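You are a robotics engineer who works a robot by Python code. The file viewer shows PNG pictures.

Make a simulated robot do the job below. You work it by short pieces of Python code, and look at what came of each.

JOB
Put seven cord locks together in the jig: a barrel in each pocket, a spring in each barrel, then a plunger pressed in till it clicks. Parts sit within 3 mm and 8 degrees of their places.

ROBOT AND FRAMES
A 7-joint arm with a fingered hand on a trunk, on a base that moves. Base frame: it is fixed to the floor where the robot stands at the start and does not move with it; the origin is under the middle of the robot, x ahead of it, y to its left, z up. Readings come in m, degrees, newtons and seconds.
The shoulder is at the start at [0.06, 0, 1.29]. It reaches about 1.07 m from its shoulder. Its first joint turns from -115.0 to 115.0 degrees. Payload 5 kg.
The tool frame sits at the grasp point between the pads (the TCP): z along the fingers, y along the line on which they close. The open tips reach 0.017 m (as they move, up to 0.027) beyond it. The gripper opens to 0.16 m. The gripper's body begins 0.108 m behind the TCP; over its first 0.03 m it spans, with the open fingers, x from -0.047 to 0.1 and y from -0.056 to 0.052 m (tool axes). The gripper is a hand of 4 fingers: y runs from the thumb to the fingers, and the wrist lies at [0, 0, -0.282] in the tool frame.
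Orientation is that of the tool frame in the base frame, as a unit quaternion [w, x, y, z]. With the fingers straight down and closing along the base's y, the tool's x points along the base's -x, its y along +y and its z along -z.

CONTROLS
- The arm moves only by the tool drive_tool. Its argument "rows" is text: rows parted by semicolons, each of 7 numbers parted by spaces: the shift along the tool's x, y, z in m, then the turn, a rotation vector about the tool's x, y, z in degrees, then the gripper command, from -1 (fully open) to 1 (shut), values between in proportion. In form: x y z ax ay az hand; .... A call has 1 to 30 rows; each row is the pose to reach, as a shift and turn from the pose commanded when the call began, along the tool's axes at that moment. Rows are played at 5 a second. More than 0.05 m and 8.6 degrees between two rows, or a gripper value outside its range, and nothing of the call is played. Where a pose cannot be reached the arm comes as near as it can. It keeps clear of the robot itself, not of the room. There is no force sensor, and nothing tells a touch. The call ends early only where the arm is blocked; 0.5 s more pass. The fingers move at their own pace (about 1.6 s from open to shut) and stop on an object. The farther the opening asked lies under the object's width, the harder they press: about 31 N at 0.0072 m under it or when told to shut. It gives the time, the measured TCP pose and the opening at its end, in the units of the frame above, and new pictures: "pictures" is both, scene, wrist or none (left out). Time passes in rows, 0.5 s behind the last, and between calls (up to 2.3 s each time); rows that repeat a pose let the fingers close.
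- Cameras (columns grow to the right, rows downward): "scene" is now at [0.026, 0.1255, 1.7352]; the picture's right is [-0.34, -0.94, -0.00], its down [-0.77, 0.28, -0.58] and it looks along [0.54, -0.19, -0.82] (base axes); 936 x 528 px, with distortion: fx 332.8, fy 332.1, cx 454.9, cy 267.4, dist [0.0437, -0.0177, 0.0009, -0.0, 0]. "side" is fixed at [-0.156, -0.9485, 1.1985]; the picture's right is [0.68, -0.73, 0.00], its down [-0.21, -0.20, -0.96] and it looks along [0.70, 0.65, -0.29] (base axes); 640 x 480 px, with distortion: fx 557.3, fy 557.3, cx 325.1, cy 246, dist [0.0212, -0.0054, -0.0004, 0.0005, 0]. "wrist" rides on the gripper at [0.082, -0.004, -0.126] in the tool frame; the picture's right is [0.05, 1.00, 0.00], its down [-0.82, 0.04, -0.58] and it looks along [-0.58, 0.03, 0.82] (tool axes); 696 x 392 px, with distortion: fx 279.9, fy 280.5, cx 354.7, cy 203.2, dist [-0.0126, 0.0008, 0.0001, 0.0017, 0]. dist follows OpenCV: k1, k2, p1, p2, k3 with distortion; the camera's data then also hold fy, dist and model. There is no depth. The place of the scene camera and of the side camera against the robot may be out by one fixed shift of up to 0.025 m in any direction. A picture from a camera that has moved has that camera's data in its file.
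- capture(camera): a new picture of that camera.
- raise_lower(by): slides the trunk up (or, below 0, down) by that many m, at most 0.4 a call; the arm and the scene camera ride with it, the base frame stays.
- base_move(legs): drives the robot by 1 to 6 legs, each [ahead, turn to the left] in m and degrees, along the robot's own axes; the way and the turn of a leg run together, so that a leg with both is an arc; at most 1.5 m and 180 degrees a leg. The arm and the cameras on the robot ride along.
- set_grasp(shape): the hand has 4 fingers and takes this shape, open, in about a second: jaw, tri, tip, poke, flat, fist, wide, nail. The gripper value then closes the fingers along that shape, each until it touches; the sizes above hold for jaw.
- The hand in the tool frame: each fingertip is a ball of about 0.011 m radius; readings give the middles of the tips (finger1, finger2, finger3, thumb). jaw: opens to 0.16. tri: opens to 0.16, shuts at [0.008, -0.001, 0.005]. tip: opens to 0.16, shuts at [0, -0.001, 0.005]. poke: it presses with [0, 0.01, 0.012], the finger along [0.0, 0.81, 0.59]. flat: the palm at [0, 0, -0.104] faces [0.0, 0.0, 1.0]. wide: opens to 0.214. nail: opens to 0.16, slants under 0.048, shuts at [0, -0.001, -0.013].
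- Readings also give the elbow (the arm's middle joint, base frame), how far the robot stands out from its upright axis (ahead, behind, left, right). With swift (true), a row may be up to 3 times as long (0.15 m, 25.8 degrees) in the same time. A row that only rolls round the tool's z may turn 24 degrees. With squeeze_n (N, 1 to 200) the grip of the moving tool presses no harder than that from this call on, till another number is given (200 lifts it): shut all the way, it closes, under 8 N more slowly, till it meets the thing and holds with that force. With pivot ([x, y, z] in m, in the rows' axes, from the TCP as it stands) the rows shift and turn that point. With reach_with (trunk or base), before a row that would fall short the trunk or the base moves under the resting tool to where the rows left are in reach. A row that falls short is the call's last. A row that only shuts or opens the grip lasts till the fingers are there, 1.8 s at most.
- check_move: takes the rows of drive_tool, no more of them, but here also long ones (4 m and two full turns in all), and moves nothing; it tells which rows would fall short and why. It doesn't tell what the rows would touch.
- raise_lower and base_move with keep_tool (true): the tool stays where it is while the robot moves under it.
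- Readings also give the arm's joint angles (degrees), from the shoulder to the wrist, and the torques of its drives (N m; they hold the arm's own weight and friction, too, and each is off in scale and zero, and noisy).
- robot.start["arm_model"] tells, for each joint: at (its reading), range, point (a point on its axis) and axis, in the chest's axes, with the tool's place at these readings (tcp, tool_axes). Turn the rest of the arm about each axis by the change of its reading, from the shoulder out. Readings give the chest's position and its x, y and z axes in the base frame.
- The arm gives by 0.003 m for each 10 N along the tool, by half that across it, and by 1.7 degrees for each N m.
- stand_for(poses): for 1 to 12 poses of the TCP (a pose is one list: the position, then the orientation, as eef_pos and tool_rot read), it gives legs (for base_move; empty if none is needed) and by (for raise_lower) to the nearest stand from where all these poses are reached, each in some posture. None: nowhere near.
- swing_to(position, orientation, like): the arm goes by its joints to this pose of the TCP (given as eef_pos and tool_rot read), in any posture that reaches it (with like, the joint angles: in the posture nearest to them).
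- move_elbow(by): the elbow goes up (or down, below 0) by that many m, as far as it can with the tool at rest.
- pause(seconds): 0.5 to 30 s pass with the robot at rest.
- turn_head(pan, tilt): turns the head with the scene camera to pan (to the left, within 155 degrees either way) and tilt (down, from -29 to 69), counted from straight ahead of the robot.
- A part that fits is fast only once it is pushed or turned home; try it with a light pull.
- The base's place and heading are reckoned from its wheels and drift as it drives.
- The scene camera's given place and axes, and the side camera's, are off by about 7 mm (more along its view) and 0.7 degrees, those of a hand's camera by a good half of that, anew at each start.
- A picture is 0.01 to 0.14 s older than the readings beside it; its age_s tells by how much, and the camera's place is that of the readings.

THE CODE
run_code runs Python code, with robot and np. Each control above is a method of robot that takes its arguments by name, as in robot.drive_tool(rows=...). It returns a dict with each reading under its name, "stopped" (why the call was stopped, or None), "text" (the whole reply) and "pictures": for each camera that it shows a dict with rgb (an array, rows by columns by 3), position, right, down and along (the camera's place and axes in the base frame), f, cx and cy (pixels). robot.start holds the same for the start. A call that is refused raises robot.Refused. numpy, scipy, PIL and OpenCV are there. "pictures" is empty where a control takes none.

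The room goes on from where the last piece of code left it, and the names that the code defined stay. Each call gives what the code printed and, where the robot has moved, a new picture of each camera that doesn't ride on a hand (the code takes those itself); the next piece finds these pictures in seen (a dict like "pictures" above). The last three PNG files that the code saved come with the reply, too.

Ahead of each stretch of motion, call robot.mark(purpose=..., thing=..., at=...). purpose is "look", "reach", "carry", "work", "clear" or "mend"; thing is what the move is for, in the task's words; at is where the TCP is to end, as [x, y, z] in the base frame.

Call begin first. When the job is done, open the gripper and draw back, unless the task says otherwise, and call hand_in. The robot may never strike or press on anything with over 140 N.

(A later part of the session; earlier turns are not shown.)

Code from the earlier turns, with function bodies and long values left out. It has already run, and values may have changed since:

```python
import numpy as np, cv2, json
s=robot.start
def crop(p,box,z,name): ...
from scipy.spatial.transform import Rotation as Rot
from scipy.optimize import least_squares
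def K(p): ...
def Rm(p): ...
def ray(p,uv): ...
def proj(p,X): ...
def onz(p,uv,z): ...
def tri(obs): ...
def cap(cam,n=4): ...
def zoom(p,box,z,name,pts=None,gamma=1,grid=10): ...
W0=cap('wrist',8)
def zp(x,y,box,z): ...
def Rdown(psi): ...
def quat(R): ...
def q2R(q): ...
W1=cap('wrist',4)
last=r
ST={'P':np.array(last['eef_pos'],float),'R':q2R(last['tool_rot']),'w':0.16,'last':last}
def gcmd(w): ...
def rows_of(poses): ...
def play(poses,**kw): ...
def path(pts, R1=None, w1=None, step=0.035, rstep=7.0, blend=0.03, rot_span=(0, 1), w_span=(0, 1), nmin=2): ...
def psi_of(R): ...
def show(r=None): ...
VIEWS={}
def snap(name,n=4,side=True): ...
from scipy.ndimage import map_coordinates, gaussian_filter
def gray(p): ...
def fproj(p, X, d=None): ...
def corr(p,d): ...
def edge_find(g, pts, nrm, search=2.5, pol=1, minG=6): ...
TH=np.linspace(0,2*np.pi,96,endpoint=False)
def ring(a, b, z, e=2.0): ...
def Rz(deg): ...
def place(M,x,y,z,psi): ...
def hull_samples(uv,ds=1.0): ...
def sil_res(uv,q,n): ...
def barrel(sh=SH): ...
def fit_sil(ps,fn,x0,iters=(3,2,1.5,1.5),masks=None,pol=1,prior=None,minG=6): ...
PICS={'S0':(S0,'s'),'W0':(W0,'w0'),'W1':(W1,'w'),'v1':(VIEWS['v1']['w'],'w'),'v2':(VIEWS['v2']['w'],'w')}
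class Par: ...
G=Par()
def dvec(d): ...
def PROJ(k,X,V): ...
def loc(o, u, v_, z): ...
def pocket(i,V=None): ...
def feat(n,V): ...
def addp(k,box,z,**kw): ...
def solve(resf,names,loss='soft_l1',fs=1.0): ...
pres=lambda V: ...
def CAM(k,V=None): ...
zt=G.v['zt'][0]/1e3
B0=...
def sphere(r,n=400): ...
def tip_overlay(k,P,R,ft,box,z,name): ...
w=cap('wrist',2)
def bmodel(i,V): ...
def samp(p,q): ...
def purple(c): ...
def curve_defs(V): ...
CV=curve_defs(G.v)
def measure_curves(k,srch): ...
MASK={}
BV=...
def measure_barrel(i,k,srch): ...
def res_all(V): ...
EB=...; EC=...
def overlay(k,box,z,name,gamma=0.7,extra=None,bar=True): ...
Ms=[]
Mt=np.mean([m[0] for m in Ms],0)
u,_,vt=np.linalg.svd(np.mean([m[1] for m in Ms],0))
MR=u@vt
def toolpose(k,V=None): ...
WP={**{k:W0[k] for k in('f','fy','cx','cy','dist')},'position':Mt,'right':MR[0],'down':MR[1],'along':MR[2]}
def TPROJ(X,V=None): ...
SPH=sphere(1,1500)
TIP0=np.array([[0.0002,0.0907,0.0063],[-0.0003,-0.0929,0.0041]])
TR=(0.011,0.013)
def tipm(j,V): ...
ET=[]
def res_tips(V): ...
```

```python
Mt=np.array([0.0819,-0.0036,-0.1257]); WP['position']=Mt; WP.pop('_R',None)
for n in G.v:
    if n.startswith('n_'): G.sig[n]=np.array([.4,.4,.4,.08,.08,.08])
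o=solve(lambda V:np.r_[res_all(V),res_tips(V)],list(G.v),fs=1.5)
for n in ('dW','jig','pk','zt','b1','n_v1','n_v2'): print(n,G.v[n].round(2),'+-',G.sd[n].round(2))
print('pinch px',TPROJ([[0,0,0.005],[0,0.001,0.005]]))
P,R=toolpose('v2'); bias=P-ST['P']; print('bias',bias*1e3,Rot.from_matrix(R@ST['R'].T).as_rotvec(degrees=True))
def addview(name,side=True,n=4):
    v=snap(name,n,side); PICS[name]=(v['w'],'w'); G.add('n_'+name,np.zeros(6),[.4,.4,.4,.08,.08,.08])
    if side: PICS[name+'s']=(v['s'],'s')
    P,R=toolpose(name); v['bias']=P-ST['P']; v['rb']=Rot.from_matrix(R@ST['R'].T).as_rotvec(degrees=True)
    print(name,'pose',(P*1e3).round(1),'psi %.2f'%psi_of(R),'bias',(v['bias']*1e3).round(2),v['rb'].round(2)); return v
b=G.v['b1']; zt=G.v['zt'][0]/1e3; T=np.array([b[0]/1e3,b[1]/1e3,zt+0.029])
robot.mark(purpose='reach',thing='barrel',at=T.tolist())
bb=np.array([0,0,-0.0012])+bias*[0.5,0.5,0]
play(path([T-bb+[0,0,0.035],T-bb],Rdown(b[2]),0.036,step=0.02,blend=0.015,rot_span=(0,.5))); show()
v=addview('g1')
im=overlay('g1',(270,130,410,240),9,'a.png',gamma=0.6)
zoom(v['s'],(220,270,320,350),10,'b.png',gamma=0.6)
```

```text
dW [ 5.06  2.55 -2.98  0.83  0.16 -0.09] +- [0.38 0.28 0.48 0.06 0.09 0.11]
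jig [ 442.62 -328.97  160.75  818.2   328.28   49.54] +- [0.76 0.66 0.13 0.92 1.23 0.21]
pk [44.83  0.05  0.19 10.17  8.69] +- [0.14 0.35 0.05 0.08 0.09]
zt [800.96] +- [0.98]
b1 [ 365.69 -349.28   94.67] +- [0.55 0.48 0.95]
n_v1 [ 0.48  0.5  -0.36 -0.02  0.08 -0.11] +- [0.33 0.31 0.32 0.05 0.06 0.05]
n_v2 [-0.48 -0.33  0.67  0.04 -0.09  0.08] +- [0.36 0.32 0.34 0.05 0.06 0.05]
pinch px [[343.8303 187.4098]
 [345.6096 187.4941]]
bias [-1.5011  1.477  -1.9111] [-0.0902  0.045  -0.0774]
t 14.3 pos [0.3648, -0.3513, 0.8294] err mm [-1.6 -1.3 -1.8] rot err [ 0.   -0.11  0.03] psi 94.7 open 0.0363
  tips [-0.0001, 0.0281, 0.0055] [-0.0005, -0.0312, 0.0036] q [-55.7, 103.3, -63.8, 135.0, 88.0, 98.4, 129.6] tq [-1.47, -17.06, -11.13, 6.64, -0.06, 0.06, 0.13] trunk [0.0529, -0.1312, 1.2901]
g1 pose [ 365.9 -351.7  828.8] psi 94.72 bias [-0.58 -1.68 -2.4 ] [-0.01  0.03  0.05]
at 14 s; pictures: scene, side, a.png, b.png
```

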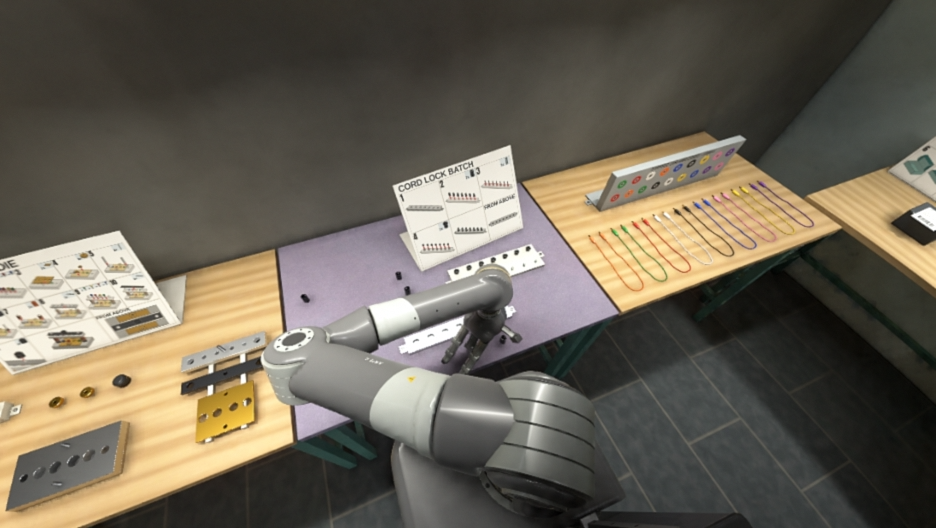

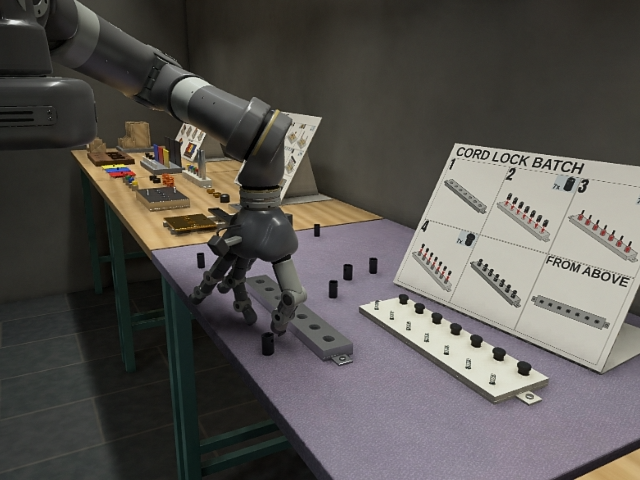

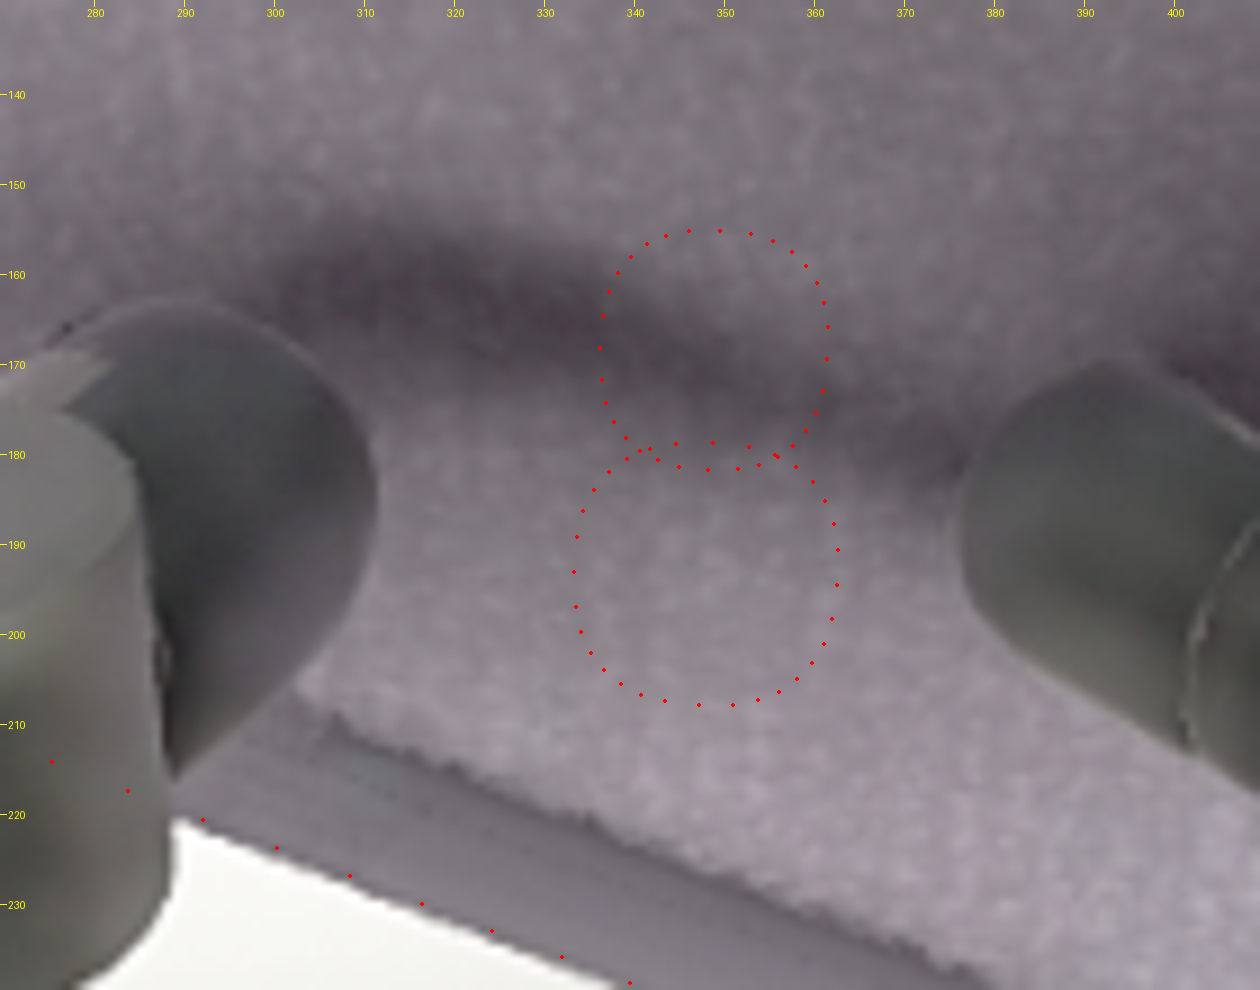

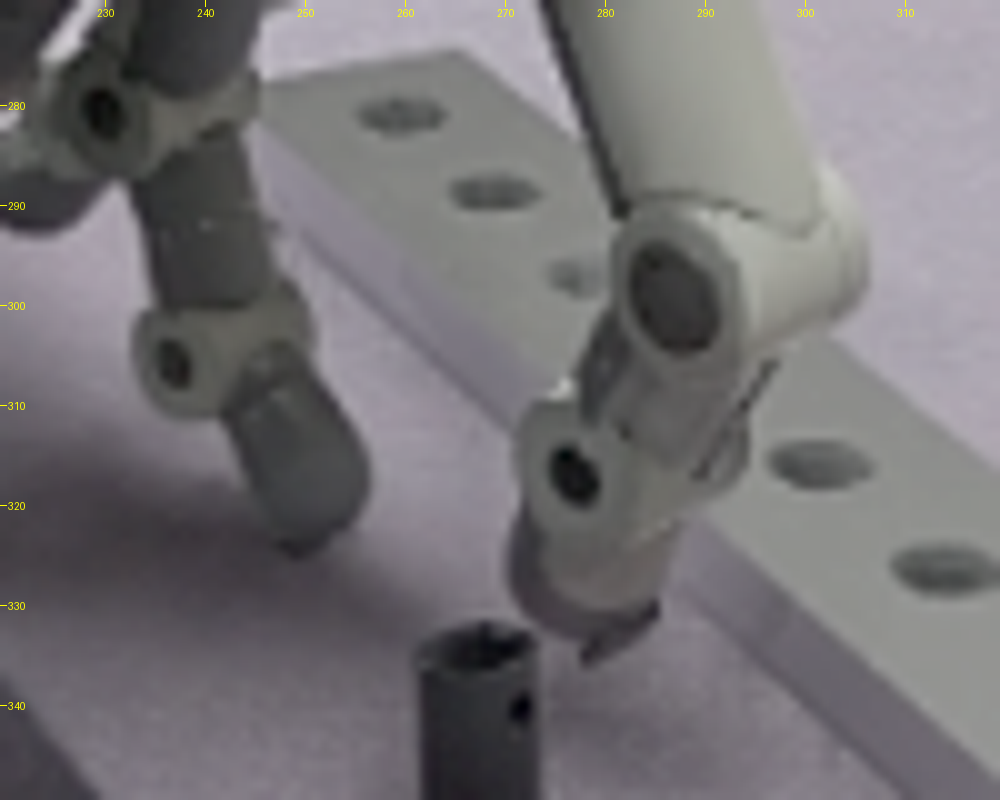

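```python
v=VIEWS['g1']
zoom(v['w'],(0,0,696,392),2,'a.png',grid=20,gamma=0.7)
zoom(v['s'],(220,290,320,370),10,'b.png',gamma=0.6)
print(onz(CAM('g1s'),(267.5,353),zt), onz(CAM('g1s'),(267,334),zt+.029))
print(rows_of([(ST['P'],ST['R'],0.036)]))
```

```text
[ 0.3281 -0.3998  0.801 ] [ 0.3304 -0.3973  0.83  ]
0.00000 0.00000 0.00000 0.000 0.000 0.000 0.5500
at 14 s; pictures: a.png, b.png
```

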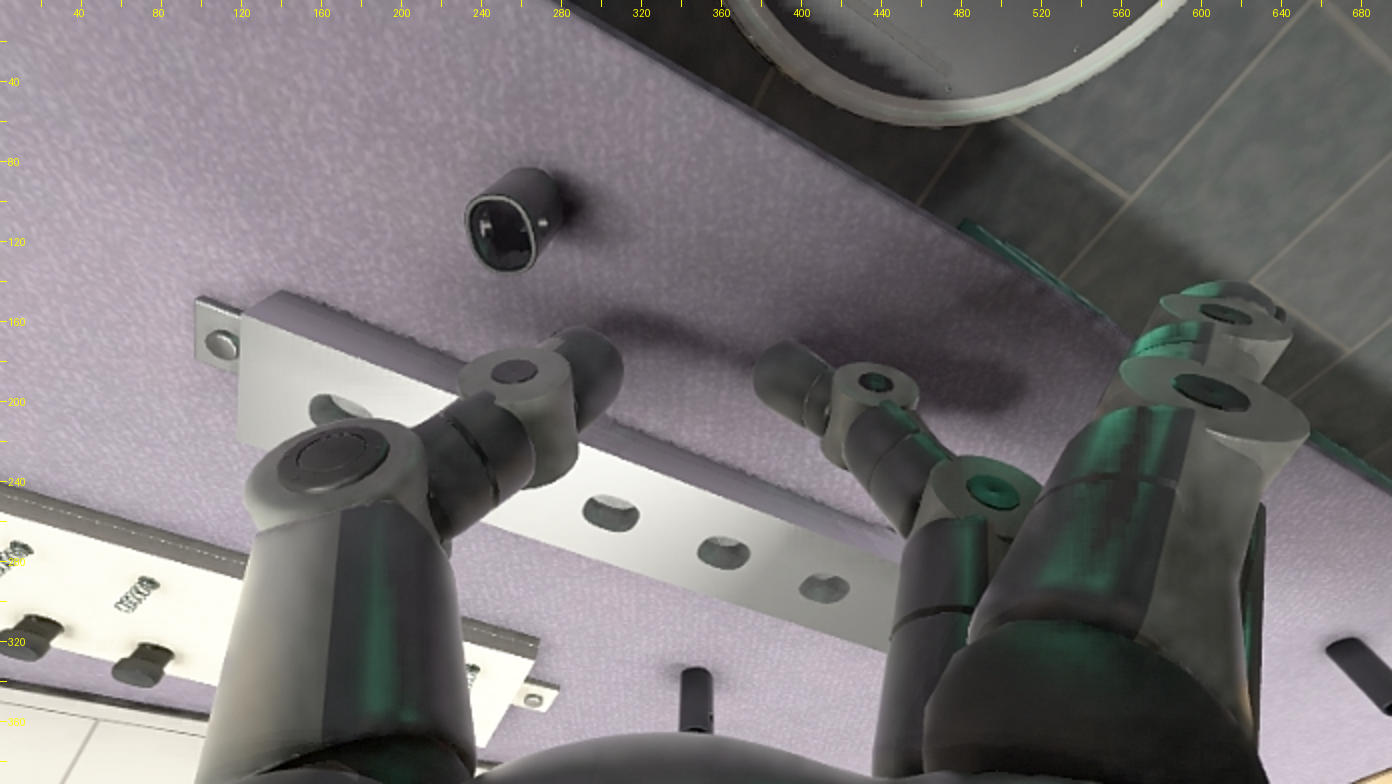

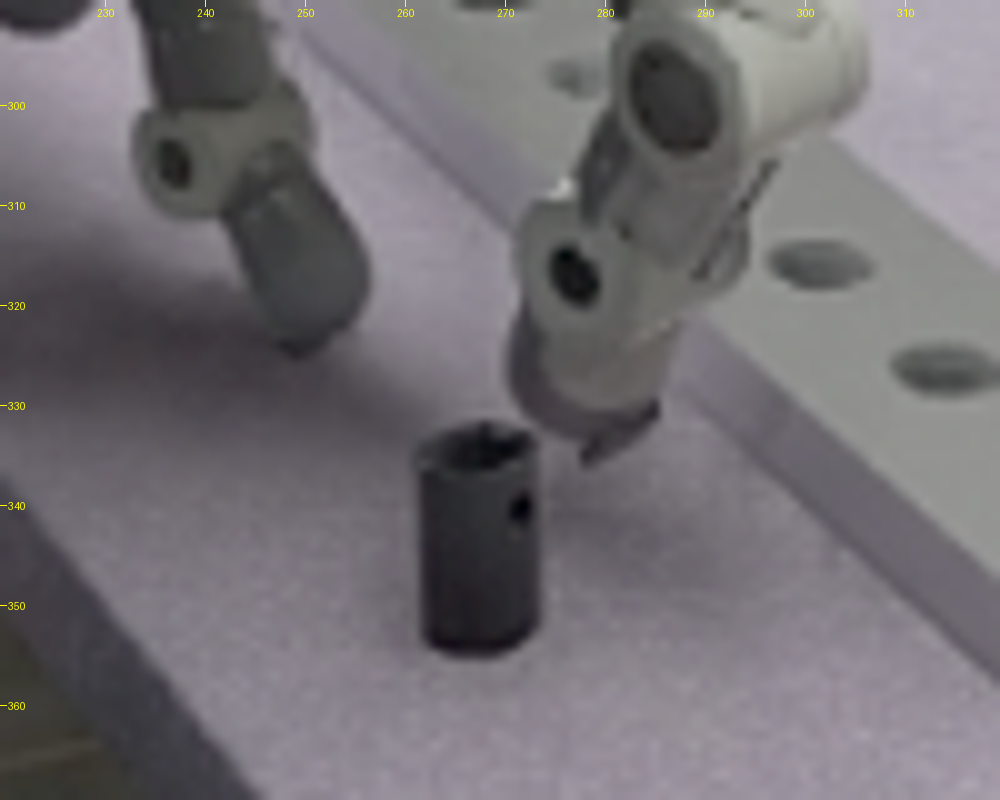

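```python
G.add('b8',[329,-399,97],[30,30,400]); BV[8]=['g1','g1s']
def refit_barrel(i,starts=(0,),srchs=(6,4,2,1.3)):
    best=None;b0=G.v['b%d'%i].copy()
    for dp in starts:
        G.v['b%d'%i]=b0+[0,0,dp]
        for srch in srchs:
            E=[measure_barrel(i,k,srch) for k in BV[i]]
            o=solve(lambda V:np.concatenate([sil_res(PROJ(k,bmodel(i,V),V),q,n)/.4 for k,_,q,n in E if len(q)]),['b%d'%i])
        if best is None or o.cost/len(o.fun)<best[0]: best=(o.cost/len(o.fun),G.v['b%d'%i].copy(),G.sd['b%d'%i],[len(e[2]) for e in E])
    G.v['b%d'%i]=best[1]; print('barrel',i,best)
refit_barrel(8)
BV[6].append('v2s') if 'v2s' in PICS else None
def bundle(srchs=(2,1.3),names=None):
    global EC,EB
    for srch in srchs:
        EC=sum([measure_curves(k,srch) for k in PICS if PICS[k][1]!='s' or k=='S0'],[]); EB=[e for e in[measure_barrel(i,k,srch) for i in BV for k in BV[i]] if len(e[2])]
        o=solve(lambda V:np.r_[res_all(V),res_tips(V)],names or list(G.v),fs=1.5); print(round(o.cost),len(o.fun))
def pr(*ns):
    for n in ns: print(n,G.v[n].round(2),'+-',G.sd[n].round(2) if n in G.sd else '')
bundle(); pr('dW','jig','pk','zt','bsh','biasW','b8','b1','n_v1','n_v2','n_g1')
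overlay('g1',(220,72,300,145),14,'a.png',gamma=0.6)
overlay('g1',(270,225,450,320),8,'b.png',gamma=0.8)
```

```text
barrel 8 (np.float64(0.22330101469566221), array([ 329.8598, -398.3671,   92.8821]), array([0.0389, 0.035 , 1.1834]), [86, 55])
410 2137
372 2138
dW [ 5.15  2.53 -3.09  0.83  0.12 -0.03] +- [0.35 0.27 0.47 0.05 0.08 0.1 ]
jig [ 443.47 -329.26  160.67  817.64  328.65   49.45] +- [0.59 0.56 0.13 0.7  1.04 0.17]
pk [44.91  0.13  0.14 10.26  8.83] +- [0.11 0.35 0.04 0.06 0.06]
zt [800.15] +- [0.74]
bsh [ 9.26  7.87 29.25  2.61] +- [0.05 0.05 0.11 0.04]
biasW [-0.24] +- [0.03]
b8 [ 329.57 -398.58   99.08] +- [0.4  0.35 1.06]
b1 [ 366.43 -349.29   95.02] +- [0.45 0.38 0.88]
n_v1 [ 0.28  0.47 -0.28 -0.03  0.04 -0.1 ] +- [0.32 0.29 0.32 0.05 0.05 0.05]
n_v2 [-0.65  0.04  1.1   0.04 -0.08  0.1 ] +- [0.27 0.26 0.25 0.04 0.05 0.04]
n_g1 [ 0.35 -0.39 -0.59  0.03  0.06 -0.01] +- [0.29 0.27 0.3  0.05 0.05 0.05]
at 14 s; pictures: a.png, b.png
```

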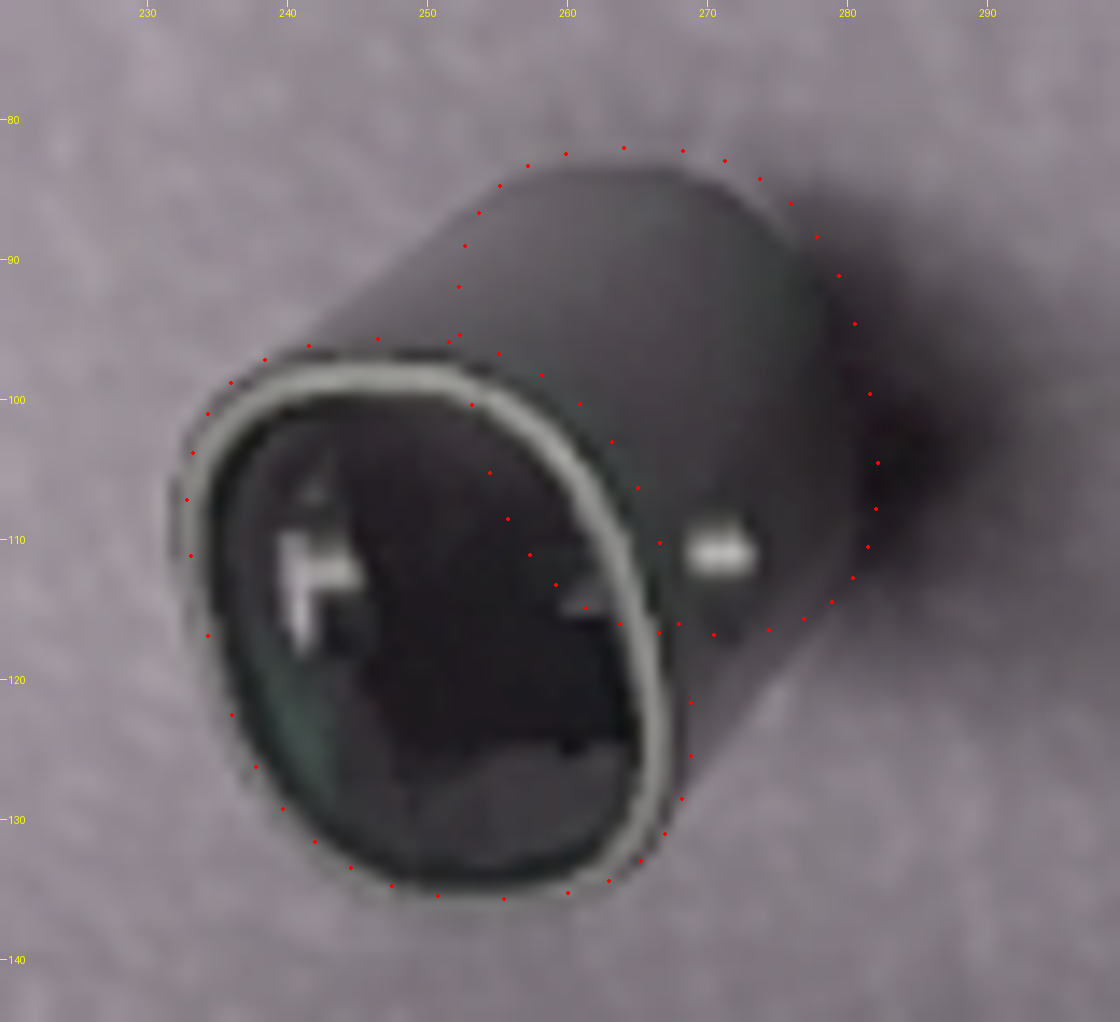

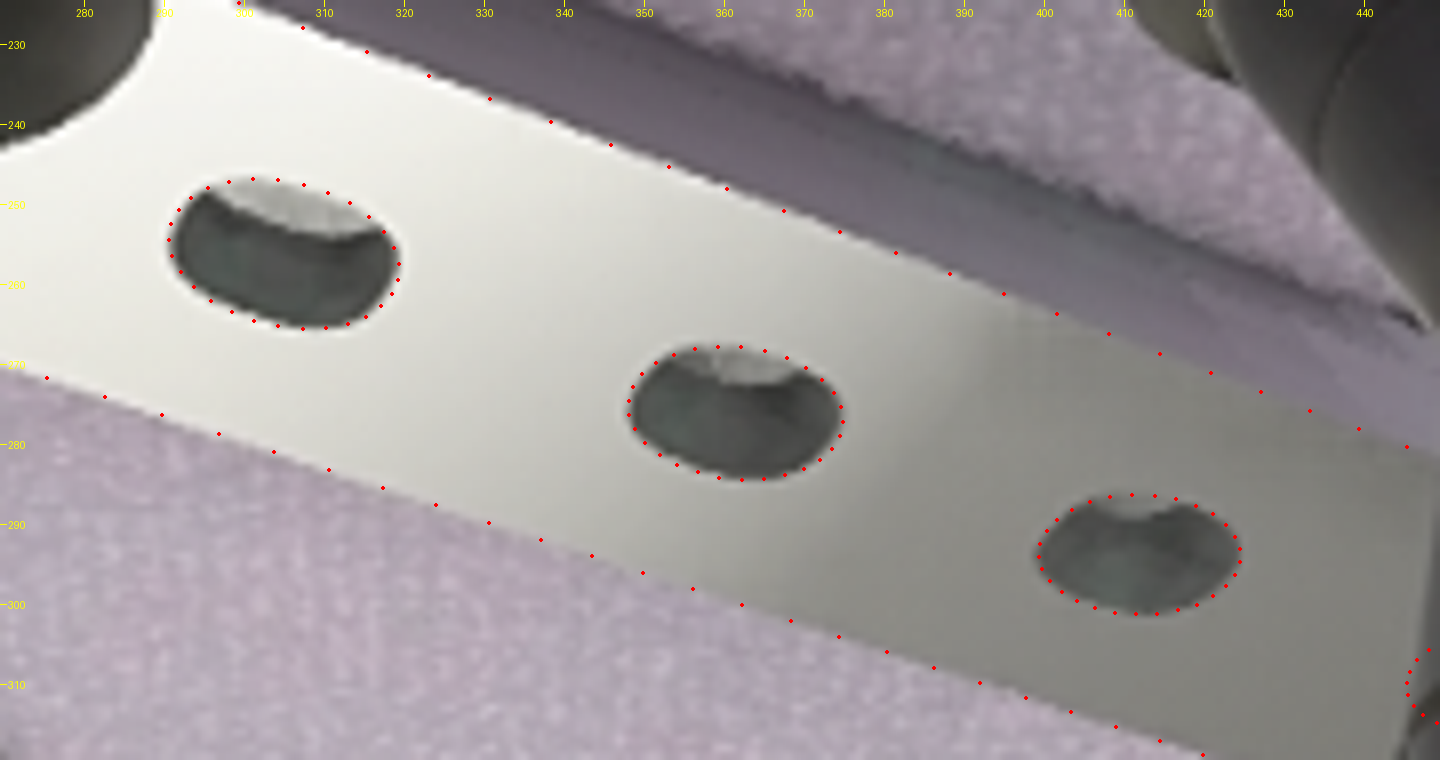

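```python
def checked(ps):
    t=robot.check_move(rows=rows_of(ps[:30]))['text']
    if not t.startswith('every row is in reach'): print(t); raise RuntimeError('reach')
    return ps
def with_cmd(fn):
    # build several path pieces in a row
    sv={k:ST[k] for k in('P','R','w')}; out=[]
    for f in fn:
        ps=f(); out+=ps; ST['P'],ST['R'],ST['w']=ps[-1]
    ST.update(sv); return out
b=G.v['b8']; zt=G.v['zt'][0]/1e3; T=np.array([b[0]/1e3,b[1]/1e3,zt+0.029])
bb=np.array([-0.0007,0,-0.002])
robot.mark(purpose='mend',thing='barrel',at=T.tolist())
ps=with_cmd([lambda:path([ST['P']+[0,0,0.04],T-bb+[0,0,0.04]],Rdown(97),0.052,step=0.02,blend=0.012,rot_span=(.3,1),w_span=(0.3,0.8)),
             lambda:path([T-bb],step=0.011)])
print(len(ps)); play(checked(ps)); show()
v=addview('g2')
overlay('g2',(250,130,430,240),7,'a.png',gamma=0.6,extra=None)
```

```text
12
t 17.2 pos [0.3303, -0.3965, 0.8286] err mm [ 0.   2.1 -2.6] rot err [-0.11 -0.12 -0.23] psi 96.8 open 0.0515
  tips [0.0001, 0.0358, 0.0064] [0.0004, -0.038, 0.0038] q [-45.5, 104.0, -64.2, 134.4, 88.0, 99.0, 117.7] tq [-1.2, -16.73, -11.62, 6.9, -0.1, -0.06, 0.01] trunk [0.0529, -0.131, 1.2899]
g2 pose [ 330.1 -395.2  827.7] psi 96.72 bias [-0.13  3.42 -3.5 ] [ 0.03 -0.1  -0.28]
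at 17 s; pictures: scene, side, a.png
```

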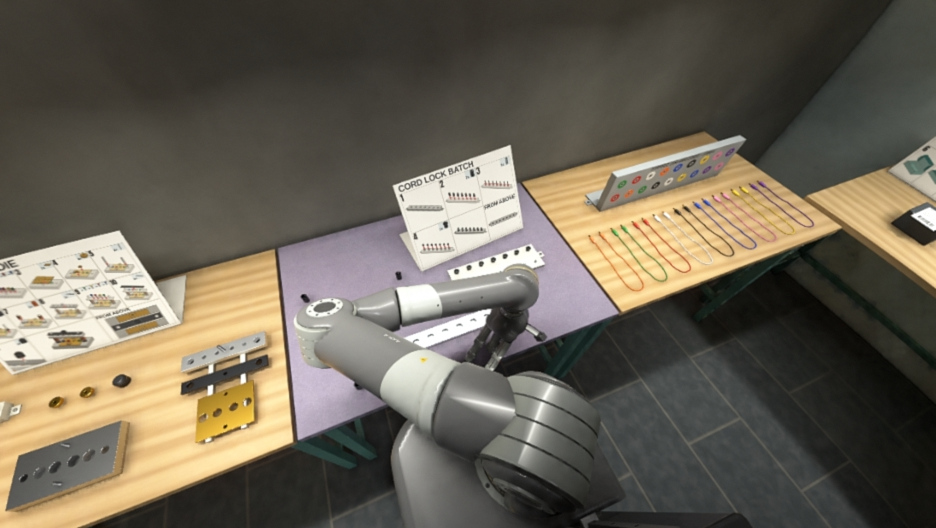

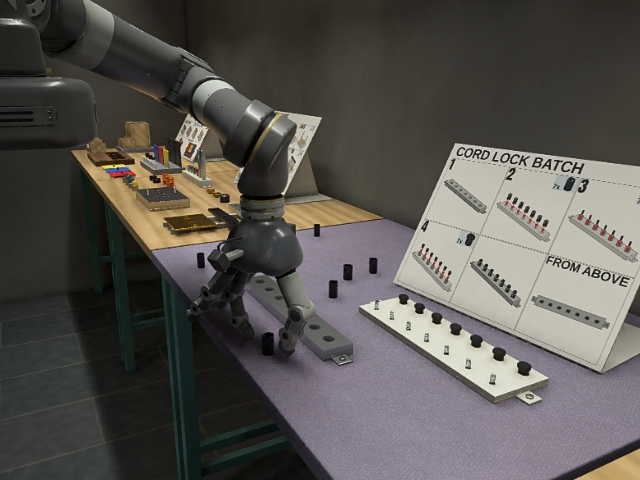

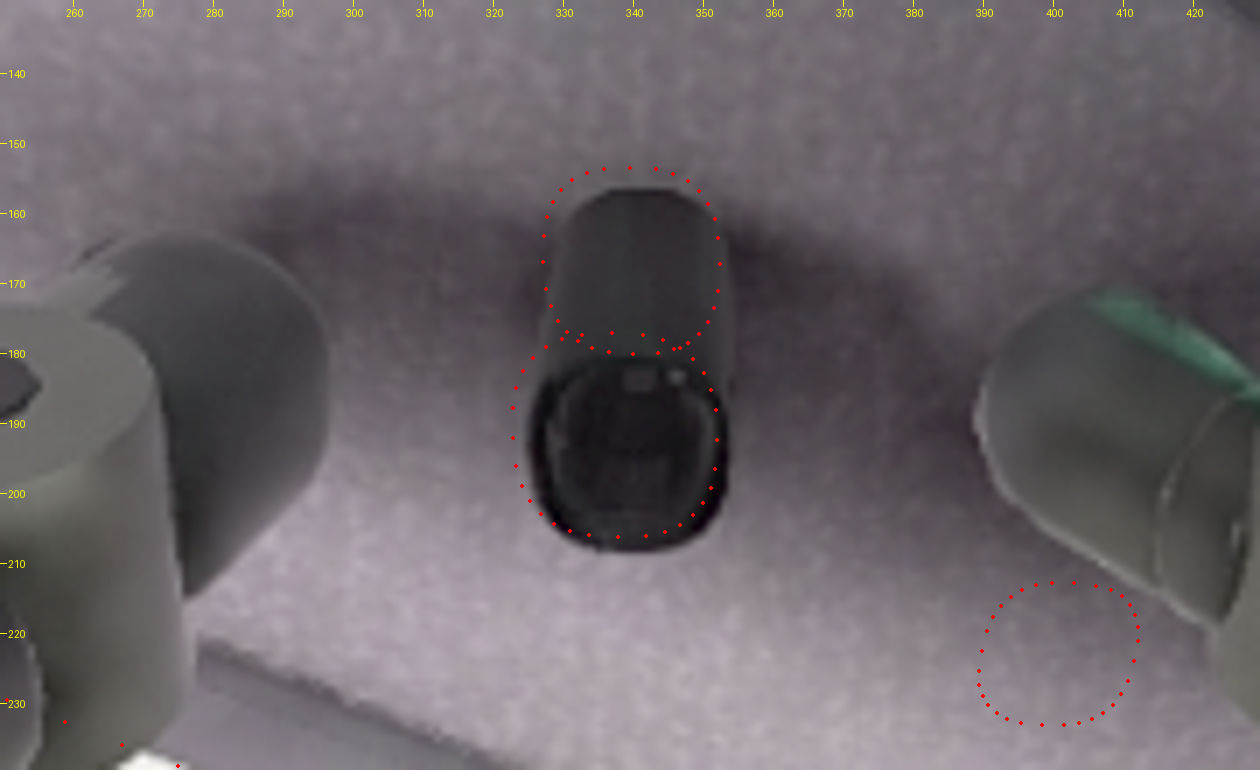

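```python
G.add('bch',[0.7],[0.7]);G.add('pke',[2.5],[0.4])
def bshape(V):
    a,b_,h,e=V['bsh'];c=V['bch'][0]
    return np.r_[ring((a-c)/1e3,(b_-c)/1e3,0,e),ring(a/1e3,b_/1e3,abs(c)/1e3,e),ring(a/1e3,b_/1e3,h/1e3,e)]
def bmodel(i,V):
    b=V['b%d'%i]; return place(bshape(V),b[0]/1e3,b[1]/1e3,V['zt'][0]/1e3,b[2])
def sup(a,b,e,t):
    c,s_=np.cos(2*np.pi*t),np.sin(2*np.pi*t); r=(np.abs(c/a)**e+np.abs(s_/b)**e)**(-1/e); return np.c_[r*c,r*s_,0*t]
def ring(a,b,z,e=2.0): return sup(a,b,e,TH/(2*np.pi))+[0,0,z]
for i in range(7): CV['P%d'%i]=(lambda V,t,i=i:pocket(i,V)+sup(V['pk'][3],V['pk'][4],V['pke'][0],t)@Rz(V['jig'][2]-90).T/1e3)
NS=np.array([.7,.7,.7,.08,.08,.08])
for n in G.v:
    if n.startswith('n_'): G.sig[n]=NS.copy()
BV[8]+=['g2']
def fit_view(k,bars=(),srchs=(5,3,1.5)):
    for srch in srchs:
        E=measure_curves(k,srch); B=[e for e in[measure_barrel(i,k,srch) for i in bars] if len(e[2])]
        def f(V):
            r=[(((PROJ(k,CV[n](V,t),V)-q)*nr).sum(1)-V['biasJW'][0])/0.3 for _,n,t,q,nr in E]
            r+=[(sil_res(PROJ(k,bmodel(i,V),V),q,n)+V['biasW'][0])/0.25 for _,i,q,n in B]
            return np.concatenate(r)
        o=solve(f,['n_'+k],fs=1.5*srch)
    print(k,'n',G.v['n_'+k].round(2),'+-',G.sd['n_'+k].round(2),'pts',len(o.fun),'rms %.2f'%np.sqrt(np.mean(o.fun**2)),[(e[1],len(e[2])) for e in E])
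fit_view('g2',[8])
bundle(); pr('dW','dS','jig','pk','pke','zt','bsh','bch','biasW','b8','b1','n_v1','n_v2','n_g1','n_g2')
P,R=toolpose('g2'); b=G.v['b8']; print('tool',P*1e3,psi_of(R),'barrel foot in tool',R.T@(np.r_[b[:2],G.v['zt']]/1e3-P)*1e3)
overlay('g2',(290,140,400,220),12,'a.png',gamma=0.5)
```

```text
g2 n [-0.49 -1.43 -1.21 -0.07 -0.21 -0.02] +- [0.08 0.11 0.12 0.03 0.02 0.02] pts 286 rms 1.04 [('Jbd', 20), ('Jca', 32), ('Tbd', 12), ('P0', 26), ('P1', 36), ('P2', 32), ('P3', 29), ('P4', 13)]
444 2459
386 2424
dW [ 5.3   2.47 -3.28  0.83  0.06 -0.04] +- [0.36 0.27 0.49 0.05 0.08 0.11]
dS [ 1.    6.85 -8.6  -0.29  0.81 -0.05] +- [1.81 0.67 2.24 0.03 0.13 0.05]
jig [ 443.72 -328.99  160.68  817.5   328.83   49.57] +- [0.76 0.65 0.13 0.84 1.2  0.19]
pk [44.92  0.09  0.13  9.94  8.46] +- [0.14 0.35 0.03 0.06 0.06]
pke [2.47] +- [0.04]
zt [799.68] +- [0.91]
bsh [ 9.26  7.86 29.71  2.58] +- [0.05 0.04 0.23 0.03]
bch [0.67] +- [0.24]
biasW [-0.21] +- [0.03]
b8 [ 329.9  -398.45  100.62] +- [0.51 0.43 0.8 ]
b1 [ 366.54 -349.1    94.86] +- [0.58 0.48 0.9 ]
n_v1 [ 0.13  0.95 -0.19  0.    0.1  -0.08] +- [0.45 0.4  0.47 0.05 0.05 0.04]
n_v2 [-0.43  0.1   1.56  0.01 -0.07  0.1 ] +- [0.4  0.37 0.36 0.04 0.05 0.04]
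n_g1 [ 0.42 -0.16 -0.15  0.03  0.1  -0.02] +- [0.4  0.37 0.42 0.05 0.05 0.04]
n_g2 [-0.5  -1.   -1.06  0.01 -0.16 -0.02] +- [0.36 0.39 0.39 0.05 0.05 0.04]
tool [ 328.8743 -396.322   827.9266] 96.6487591167928 barrel foot in tool [-0.7164 -2.1699 28.2512]
at 17 s; pictures: a.png
```

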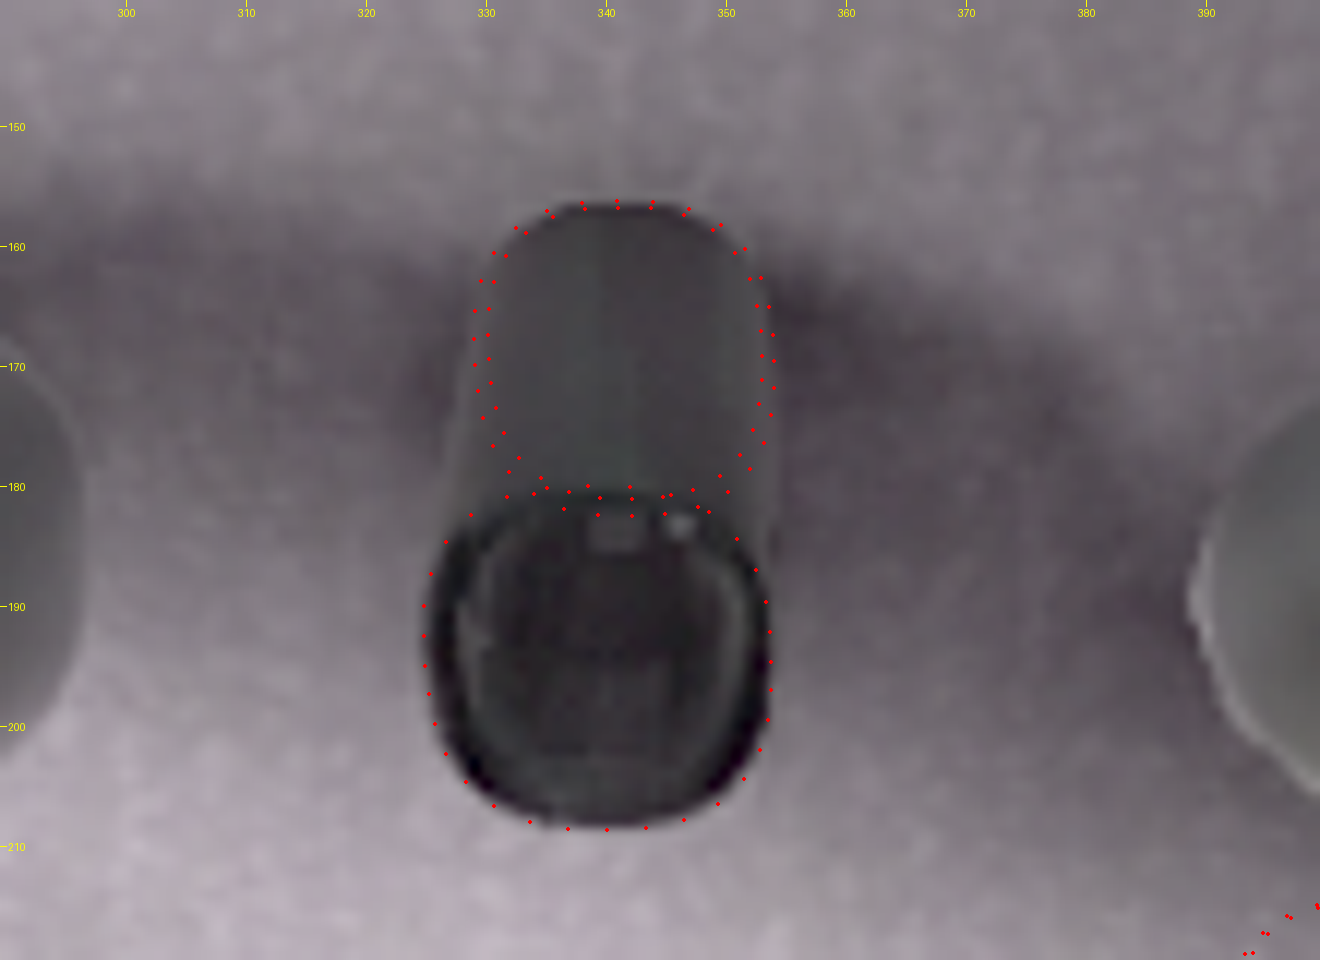

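```python
def rel(d=(0,0,0),dpsi=0,w=None,frame='tool'):
    d=np.array(d,float)/1e3
    return (ST['P']+(ST['R']@d if frame=='tool' else d),Rz(dpsi)@ST['R'],ST['w'] if w is None else w)
robot.mark(purpose='reach',thing='barrel',at=[0.330,-0.3985,0.8295])
a=rel((-0.7,-2.2,-1.7),3.5,0.034)
play([a,(a[0],a[1],0.028),(a[0],a[1],0.0)],squeeze_n=7); show()
v=addview('g3')
overlay('g3',(290,140,400,220),12,'a.png',gamma=0.5,bar=False,extra=bmodel(8,G.v)[::3])
zoom(v['s'],(230,300,310,370),12,'b.png',gamma=0.6)
```

```text
t 20.1 pos [0.3303, -0.4007, 0.8285] err mm [-0.9 -0.  -4.4] rot err [-0.23 -0.02  0.05] psi 100.6 open 0.0125
  tips [-0.0003, 0.0145, 0.0056] [-0.0001, -0.0189, 0.0046] q [-45.2, 103.7, -64.6, 134.1, 87.6, 98.8, 114.2] tq [-1.5, -16.6, -11.35, 6.41, -0.17, -0.08, 0.01] trunk [0.053, -0.1312, 1.2899]
g3 pose [ 331.5 -398.   829.2] psi 100.49 bias [ 0.28  2.65 -3.65] [-0.04 -0.15 -0.01]
at 20 s; pictures: scene, side, a.png, b.png
```

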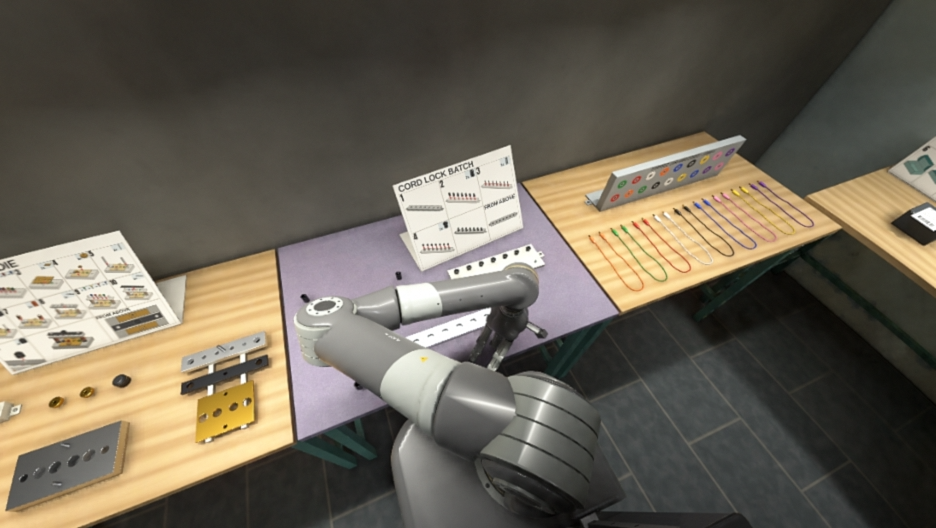

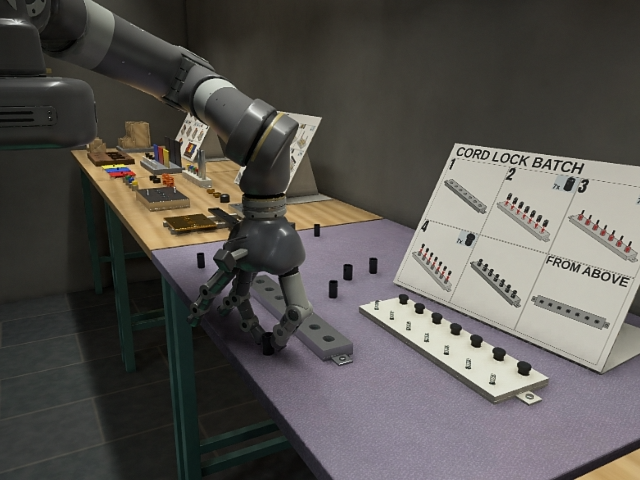

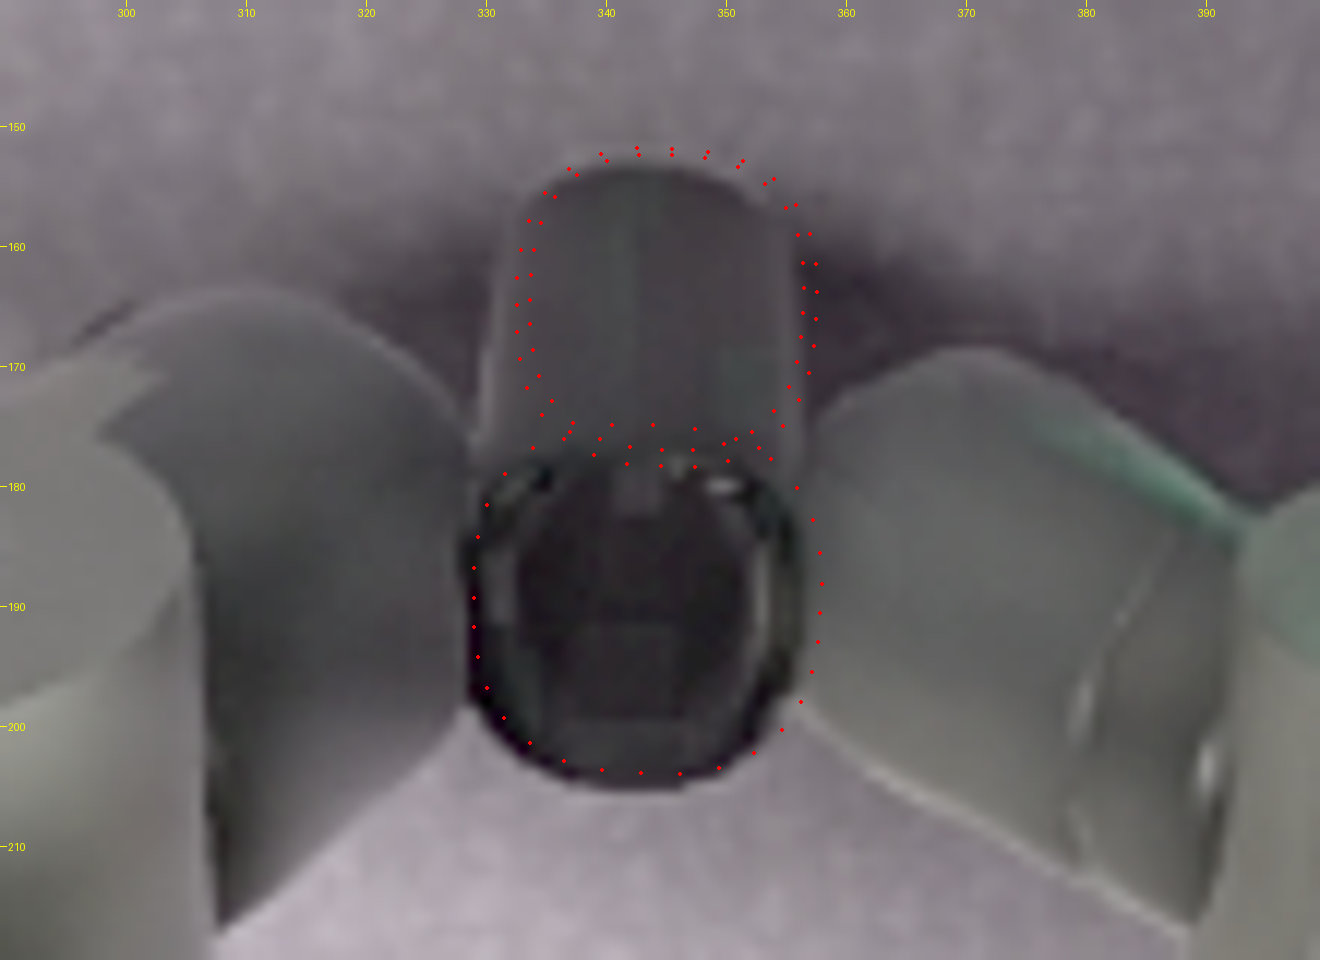

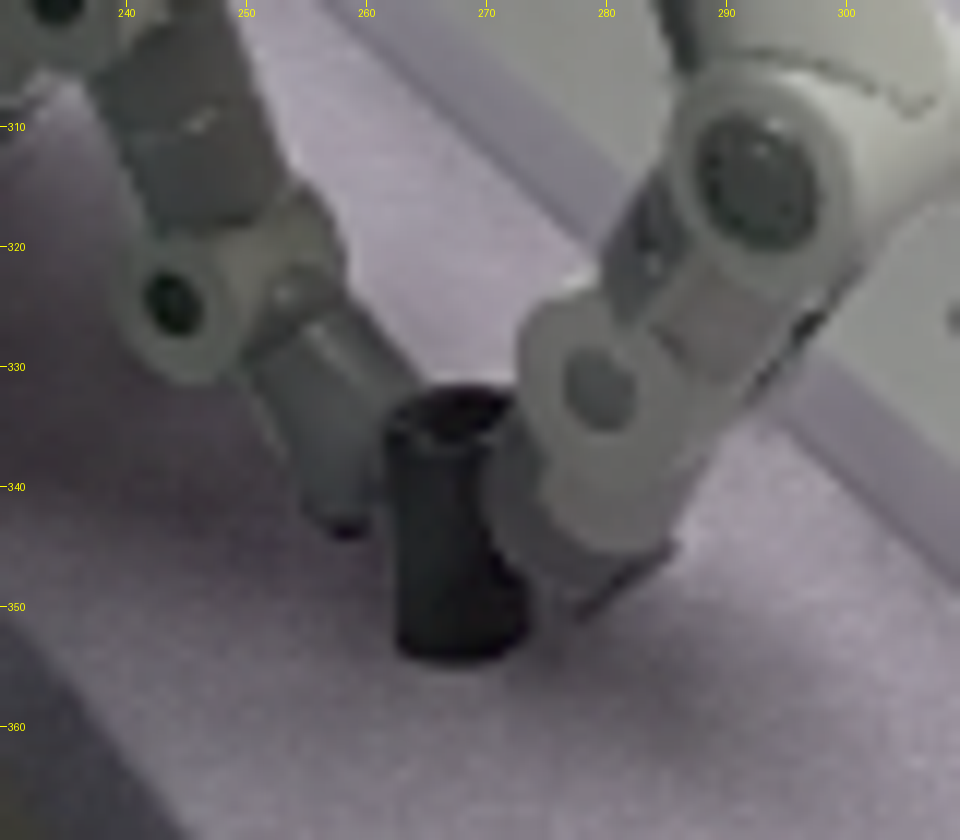

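```python
def hmodel(h,shape):
    # h: x y z of the foot in the tool frame (mm), tilt about tool x, y and turn about z (deg); pivot for tilts is the pinch point
    M=shape*[1,1,-1]+[0,0,(h[2]-5)/1e3]
    return M@Rot.from_rotvec(h[3:6],degrees=True).as_matrix().T+[h[0]/1e3,h[1]/1e3,0.005]
def hfoot(h): return hmodel(h,np.zeros((1,3)))[0]
def tipmask(q,n,r):
    m=np.ones(len(q),bool)
    for t,rad in((r['fingertips'][1],.0115),(r['fingertips'][3],.0135)):
        c=TPROJ([[0,t[1],0.005]])[0]; R_=rad*280/0.153
        m&=np.linalg.norm(q+1.5*n-c,axis=1)>R_+0.5
    return m
def fit_held(k,h0,shape=None,zsig=0.3,srchs=(4,2.5,1.5,1.5),pol=0,sig=(3,3,None,5,8,8),quiet=False):
    shape=bshape(G.v) if shape is None else shape; p=PICS[k][0]; h=np.array(h0,float); h0=h.copy(); sg=np.array([sig[0],sig[1],zsig,*sig[3:]],float)
    for srch in srchs:
        pts,n=hull_samples(TPROJ(hmodel(h,shape)),0.8); q,ok,Gd=edge_find(gray(p),pts,n,srch,1,3); ok&=tipmask(q,n,VIEWS[k]['r'])
        q,n=q[ok],n[ok]
        o=least_squares(lambda h:np.r_[(sil_res(TPROJ(hmodel(h,shape)),q,n)+G.v['biasW'][0])/0.3,(h-h0)/sg],h,loss='soft_l1'); h=o.x
    sd=np.sqrt(np.diag(np.linalg.inv(o.jac.T@o.jac)))
    if not quiet: print(k,'held',h.round(2),'+-',sd.round(2),'foot',(hfoot(h)*1e3).round(2),'n',len(q),'rms %.2f'%(0.3*np.sqrt(np.mean(o.fun**2))))
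    VIEWS[k]['hq']=q; return h
fit_view('g3')
P,R=toolpose('g3'); print(P*1e3,psi_of(R)); zf=(P[2]*1e3-G.v['zt'][0])
H=fit_held('g3',[0,0,zf,0,0,0])
zoom(PICS['g3'][0],(290,140,400,220),12,'a.png',gamma=0.5,pts=np.r_[TPROJ(hmodel(H,bshape(G.v)))[::3],VIEWS['g3']['hq']])
psj=G.v['jig'][2]; pk=pocket(0); T=pk+[0,0,0.008+H[2]/1e3]
robot.mark(purpose='carry',thing='barrel',at=(pk+[0,0,-0.012+H[2]/1e3]).tolist())
bb=np.array([0,0,-0.003])
ps=with_cmd([lambda:path([ST['P']+[0,0,0.045],T-bb+[0,0,0.018],T-bb],Rdown(psj),step=0.02,rstep=8,blend=0.02,rot_span=(.15,.8))])
ps+=[ps[-1]]
print(len(ps)); play(checked(ps)); show()
v=addview('h1')
overlay('h1',(250,90,440,260),6,'b.png',gamma=0.7,bar=False)
zoom(v['s'],(280,280,370,365),11,'c.png',gamma=0.6)
```

```text
g3 n [-0.04 -0.13 -0.13  0.04 -0.06 -0.01] +- [0.18 0.16 0.22 0.05 0.04 0.03] pts 154 rms 0.61 [('Jbd', 14), ('Jca', 25), ('Tbd', 12), ('Tdc', 4), ('P1', 33), ('P2', 31), ('P3', 29)]
[ 331.2852 -398.2986  829.1649] 100.46319397648847
g3 held [ 0.54 -0.72 29.56  0.13  0.94  0.08] +- [0.24 0.09 0.31 0.42 0.37 2.47] foot [ 0.94 -0.78 29.55] n 76 rms 0.44
17
t 23.7 pos [0.3985, -0.4548, 0.8562] err mm [-0.8  1.3 -1.9] rot err [-0.09 -0.07 -0.05] psi 160.6 open 0.0121
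  tips [-0.0003, 0.0145, 0.0056] [-0.0001, -0.0189, 0.0046] q [-37.6, 97.6, -71.5, 122.3, 78.4, 94.1, 62.5] tq [-1.31, -19.77, -13.03, 3.38, -0.1, -0.16, 0.11] trunk [0.053, -0.1312, 1.2893]
h1 pose [ 399.7 -456.3  856.8] psi 160.42 bias [ 0.39 -0.18 -1.25] [-0.07 -0.01 -0.26]
at 24 s; pictures: scene, side, a.png, b.png, c.png
```

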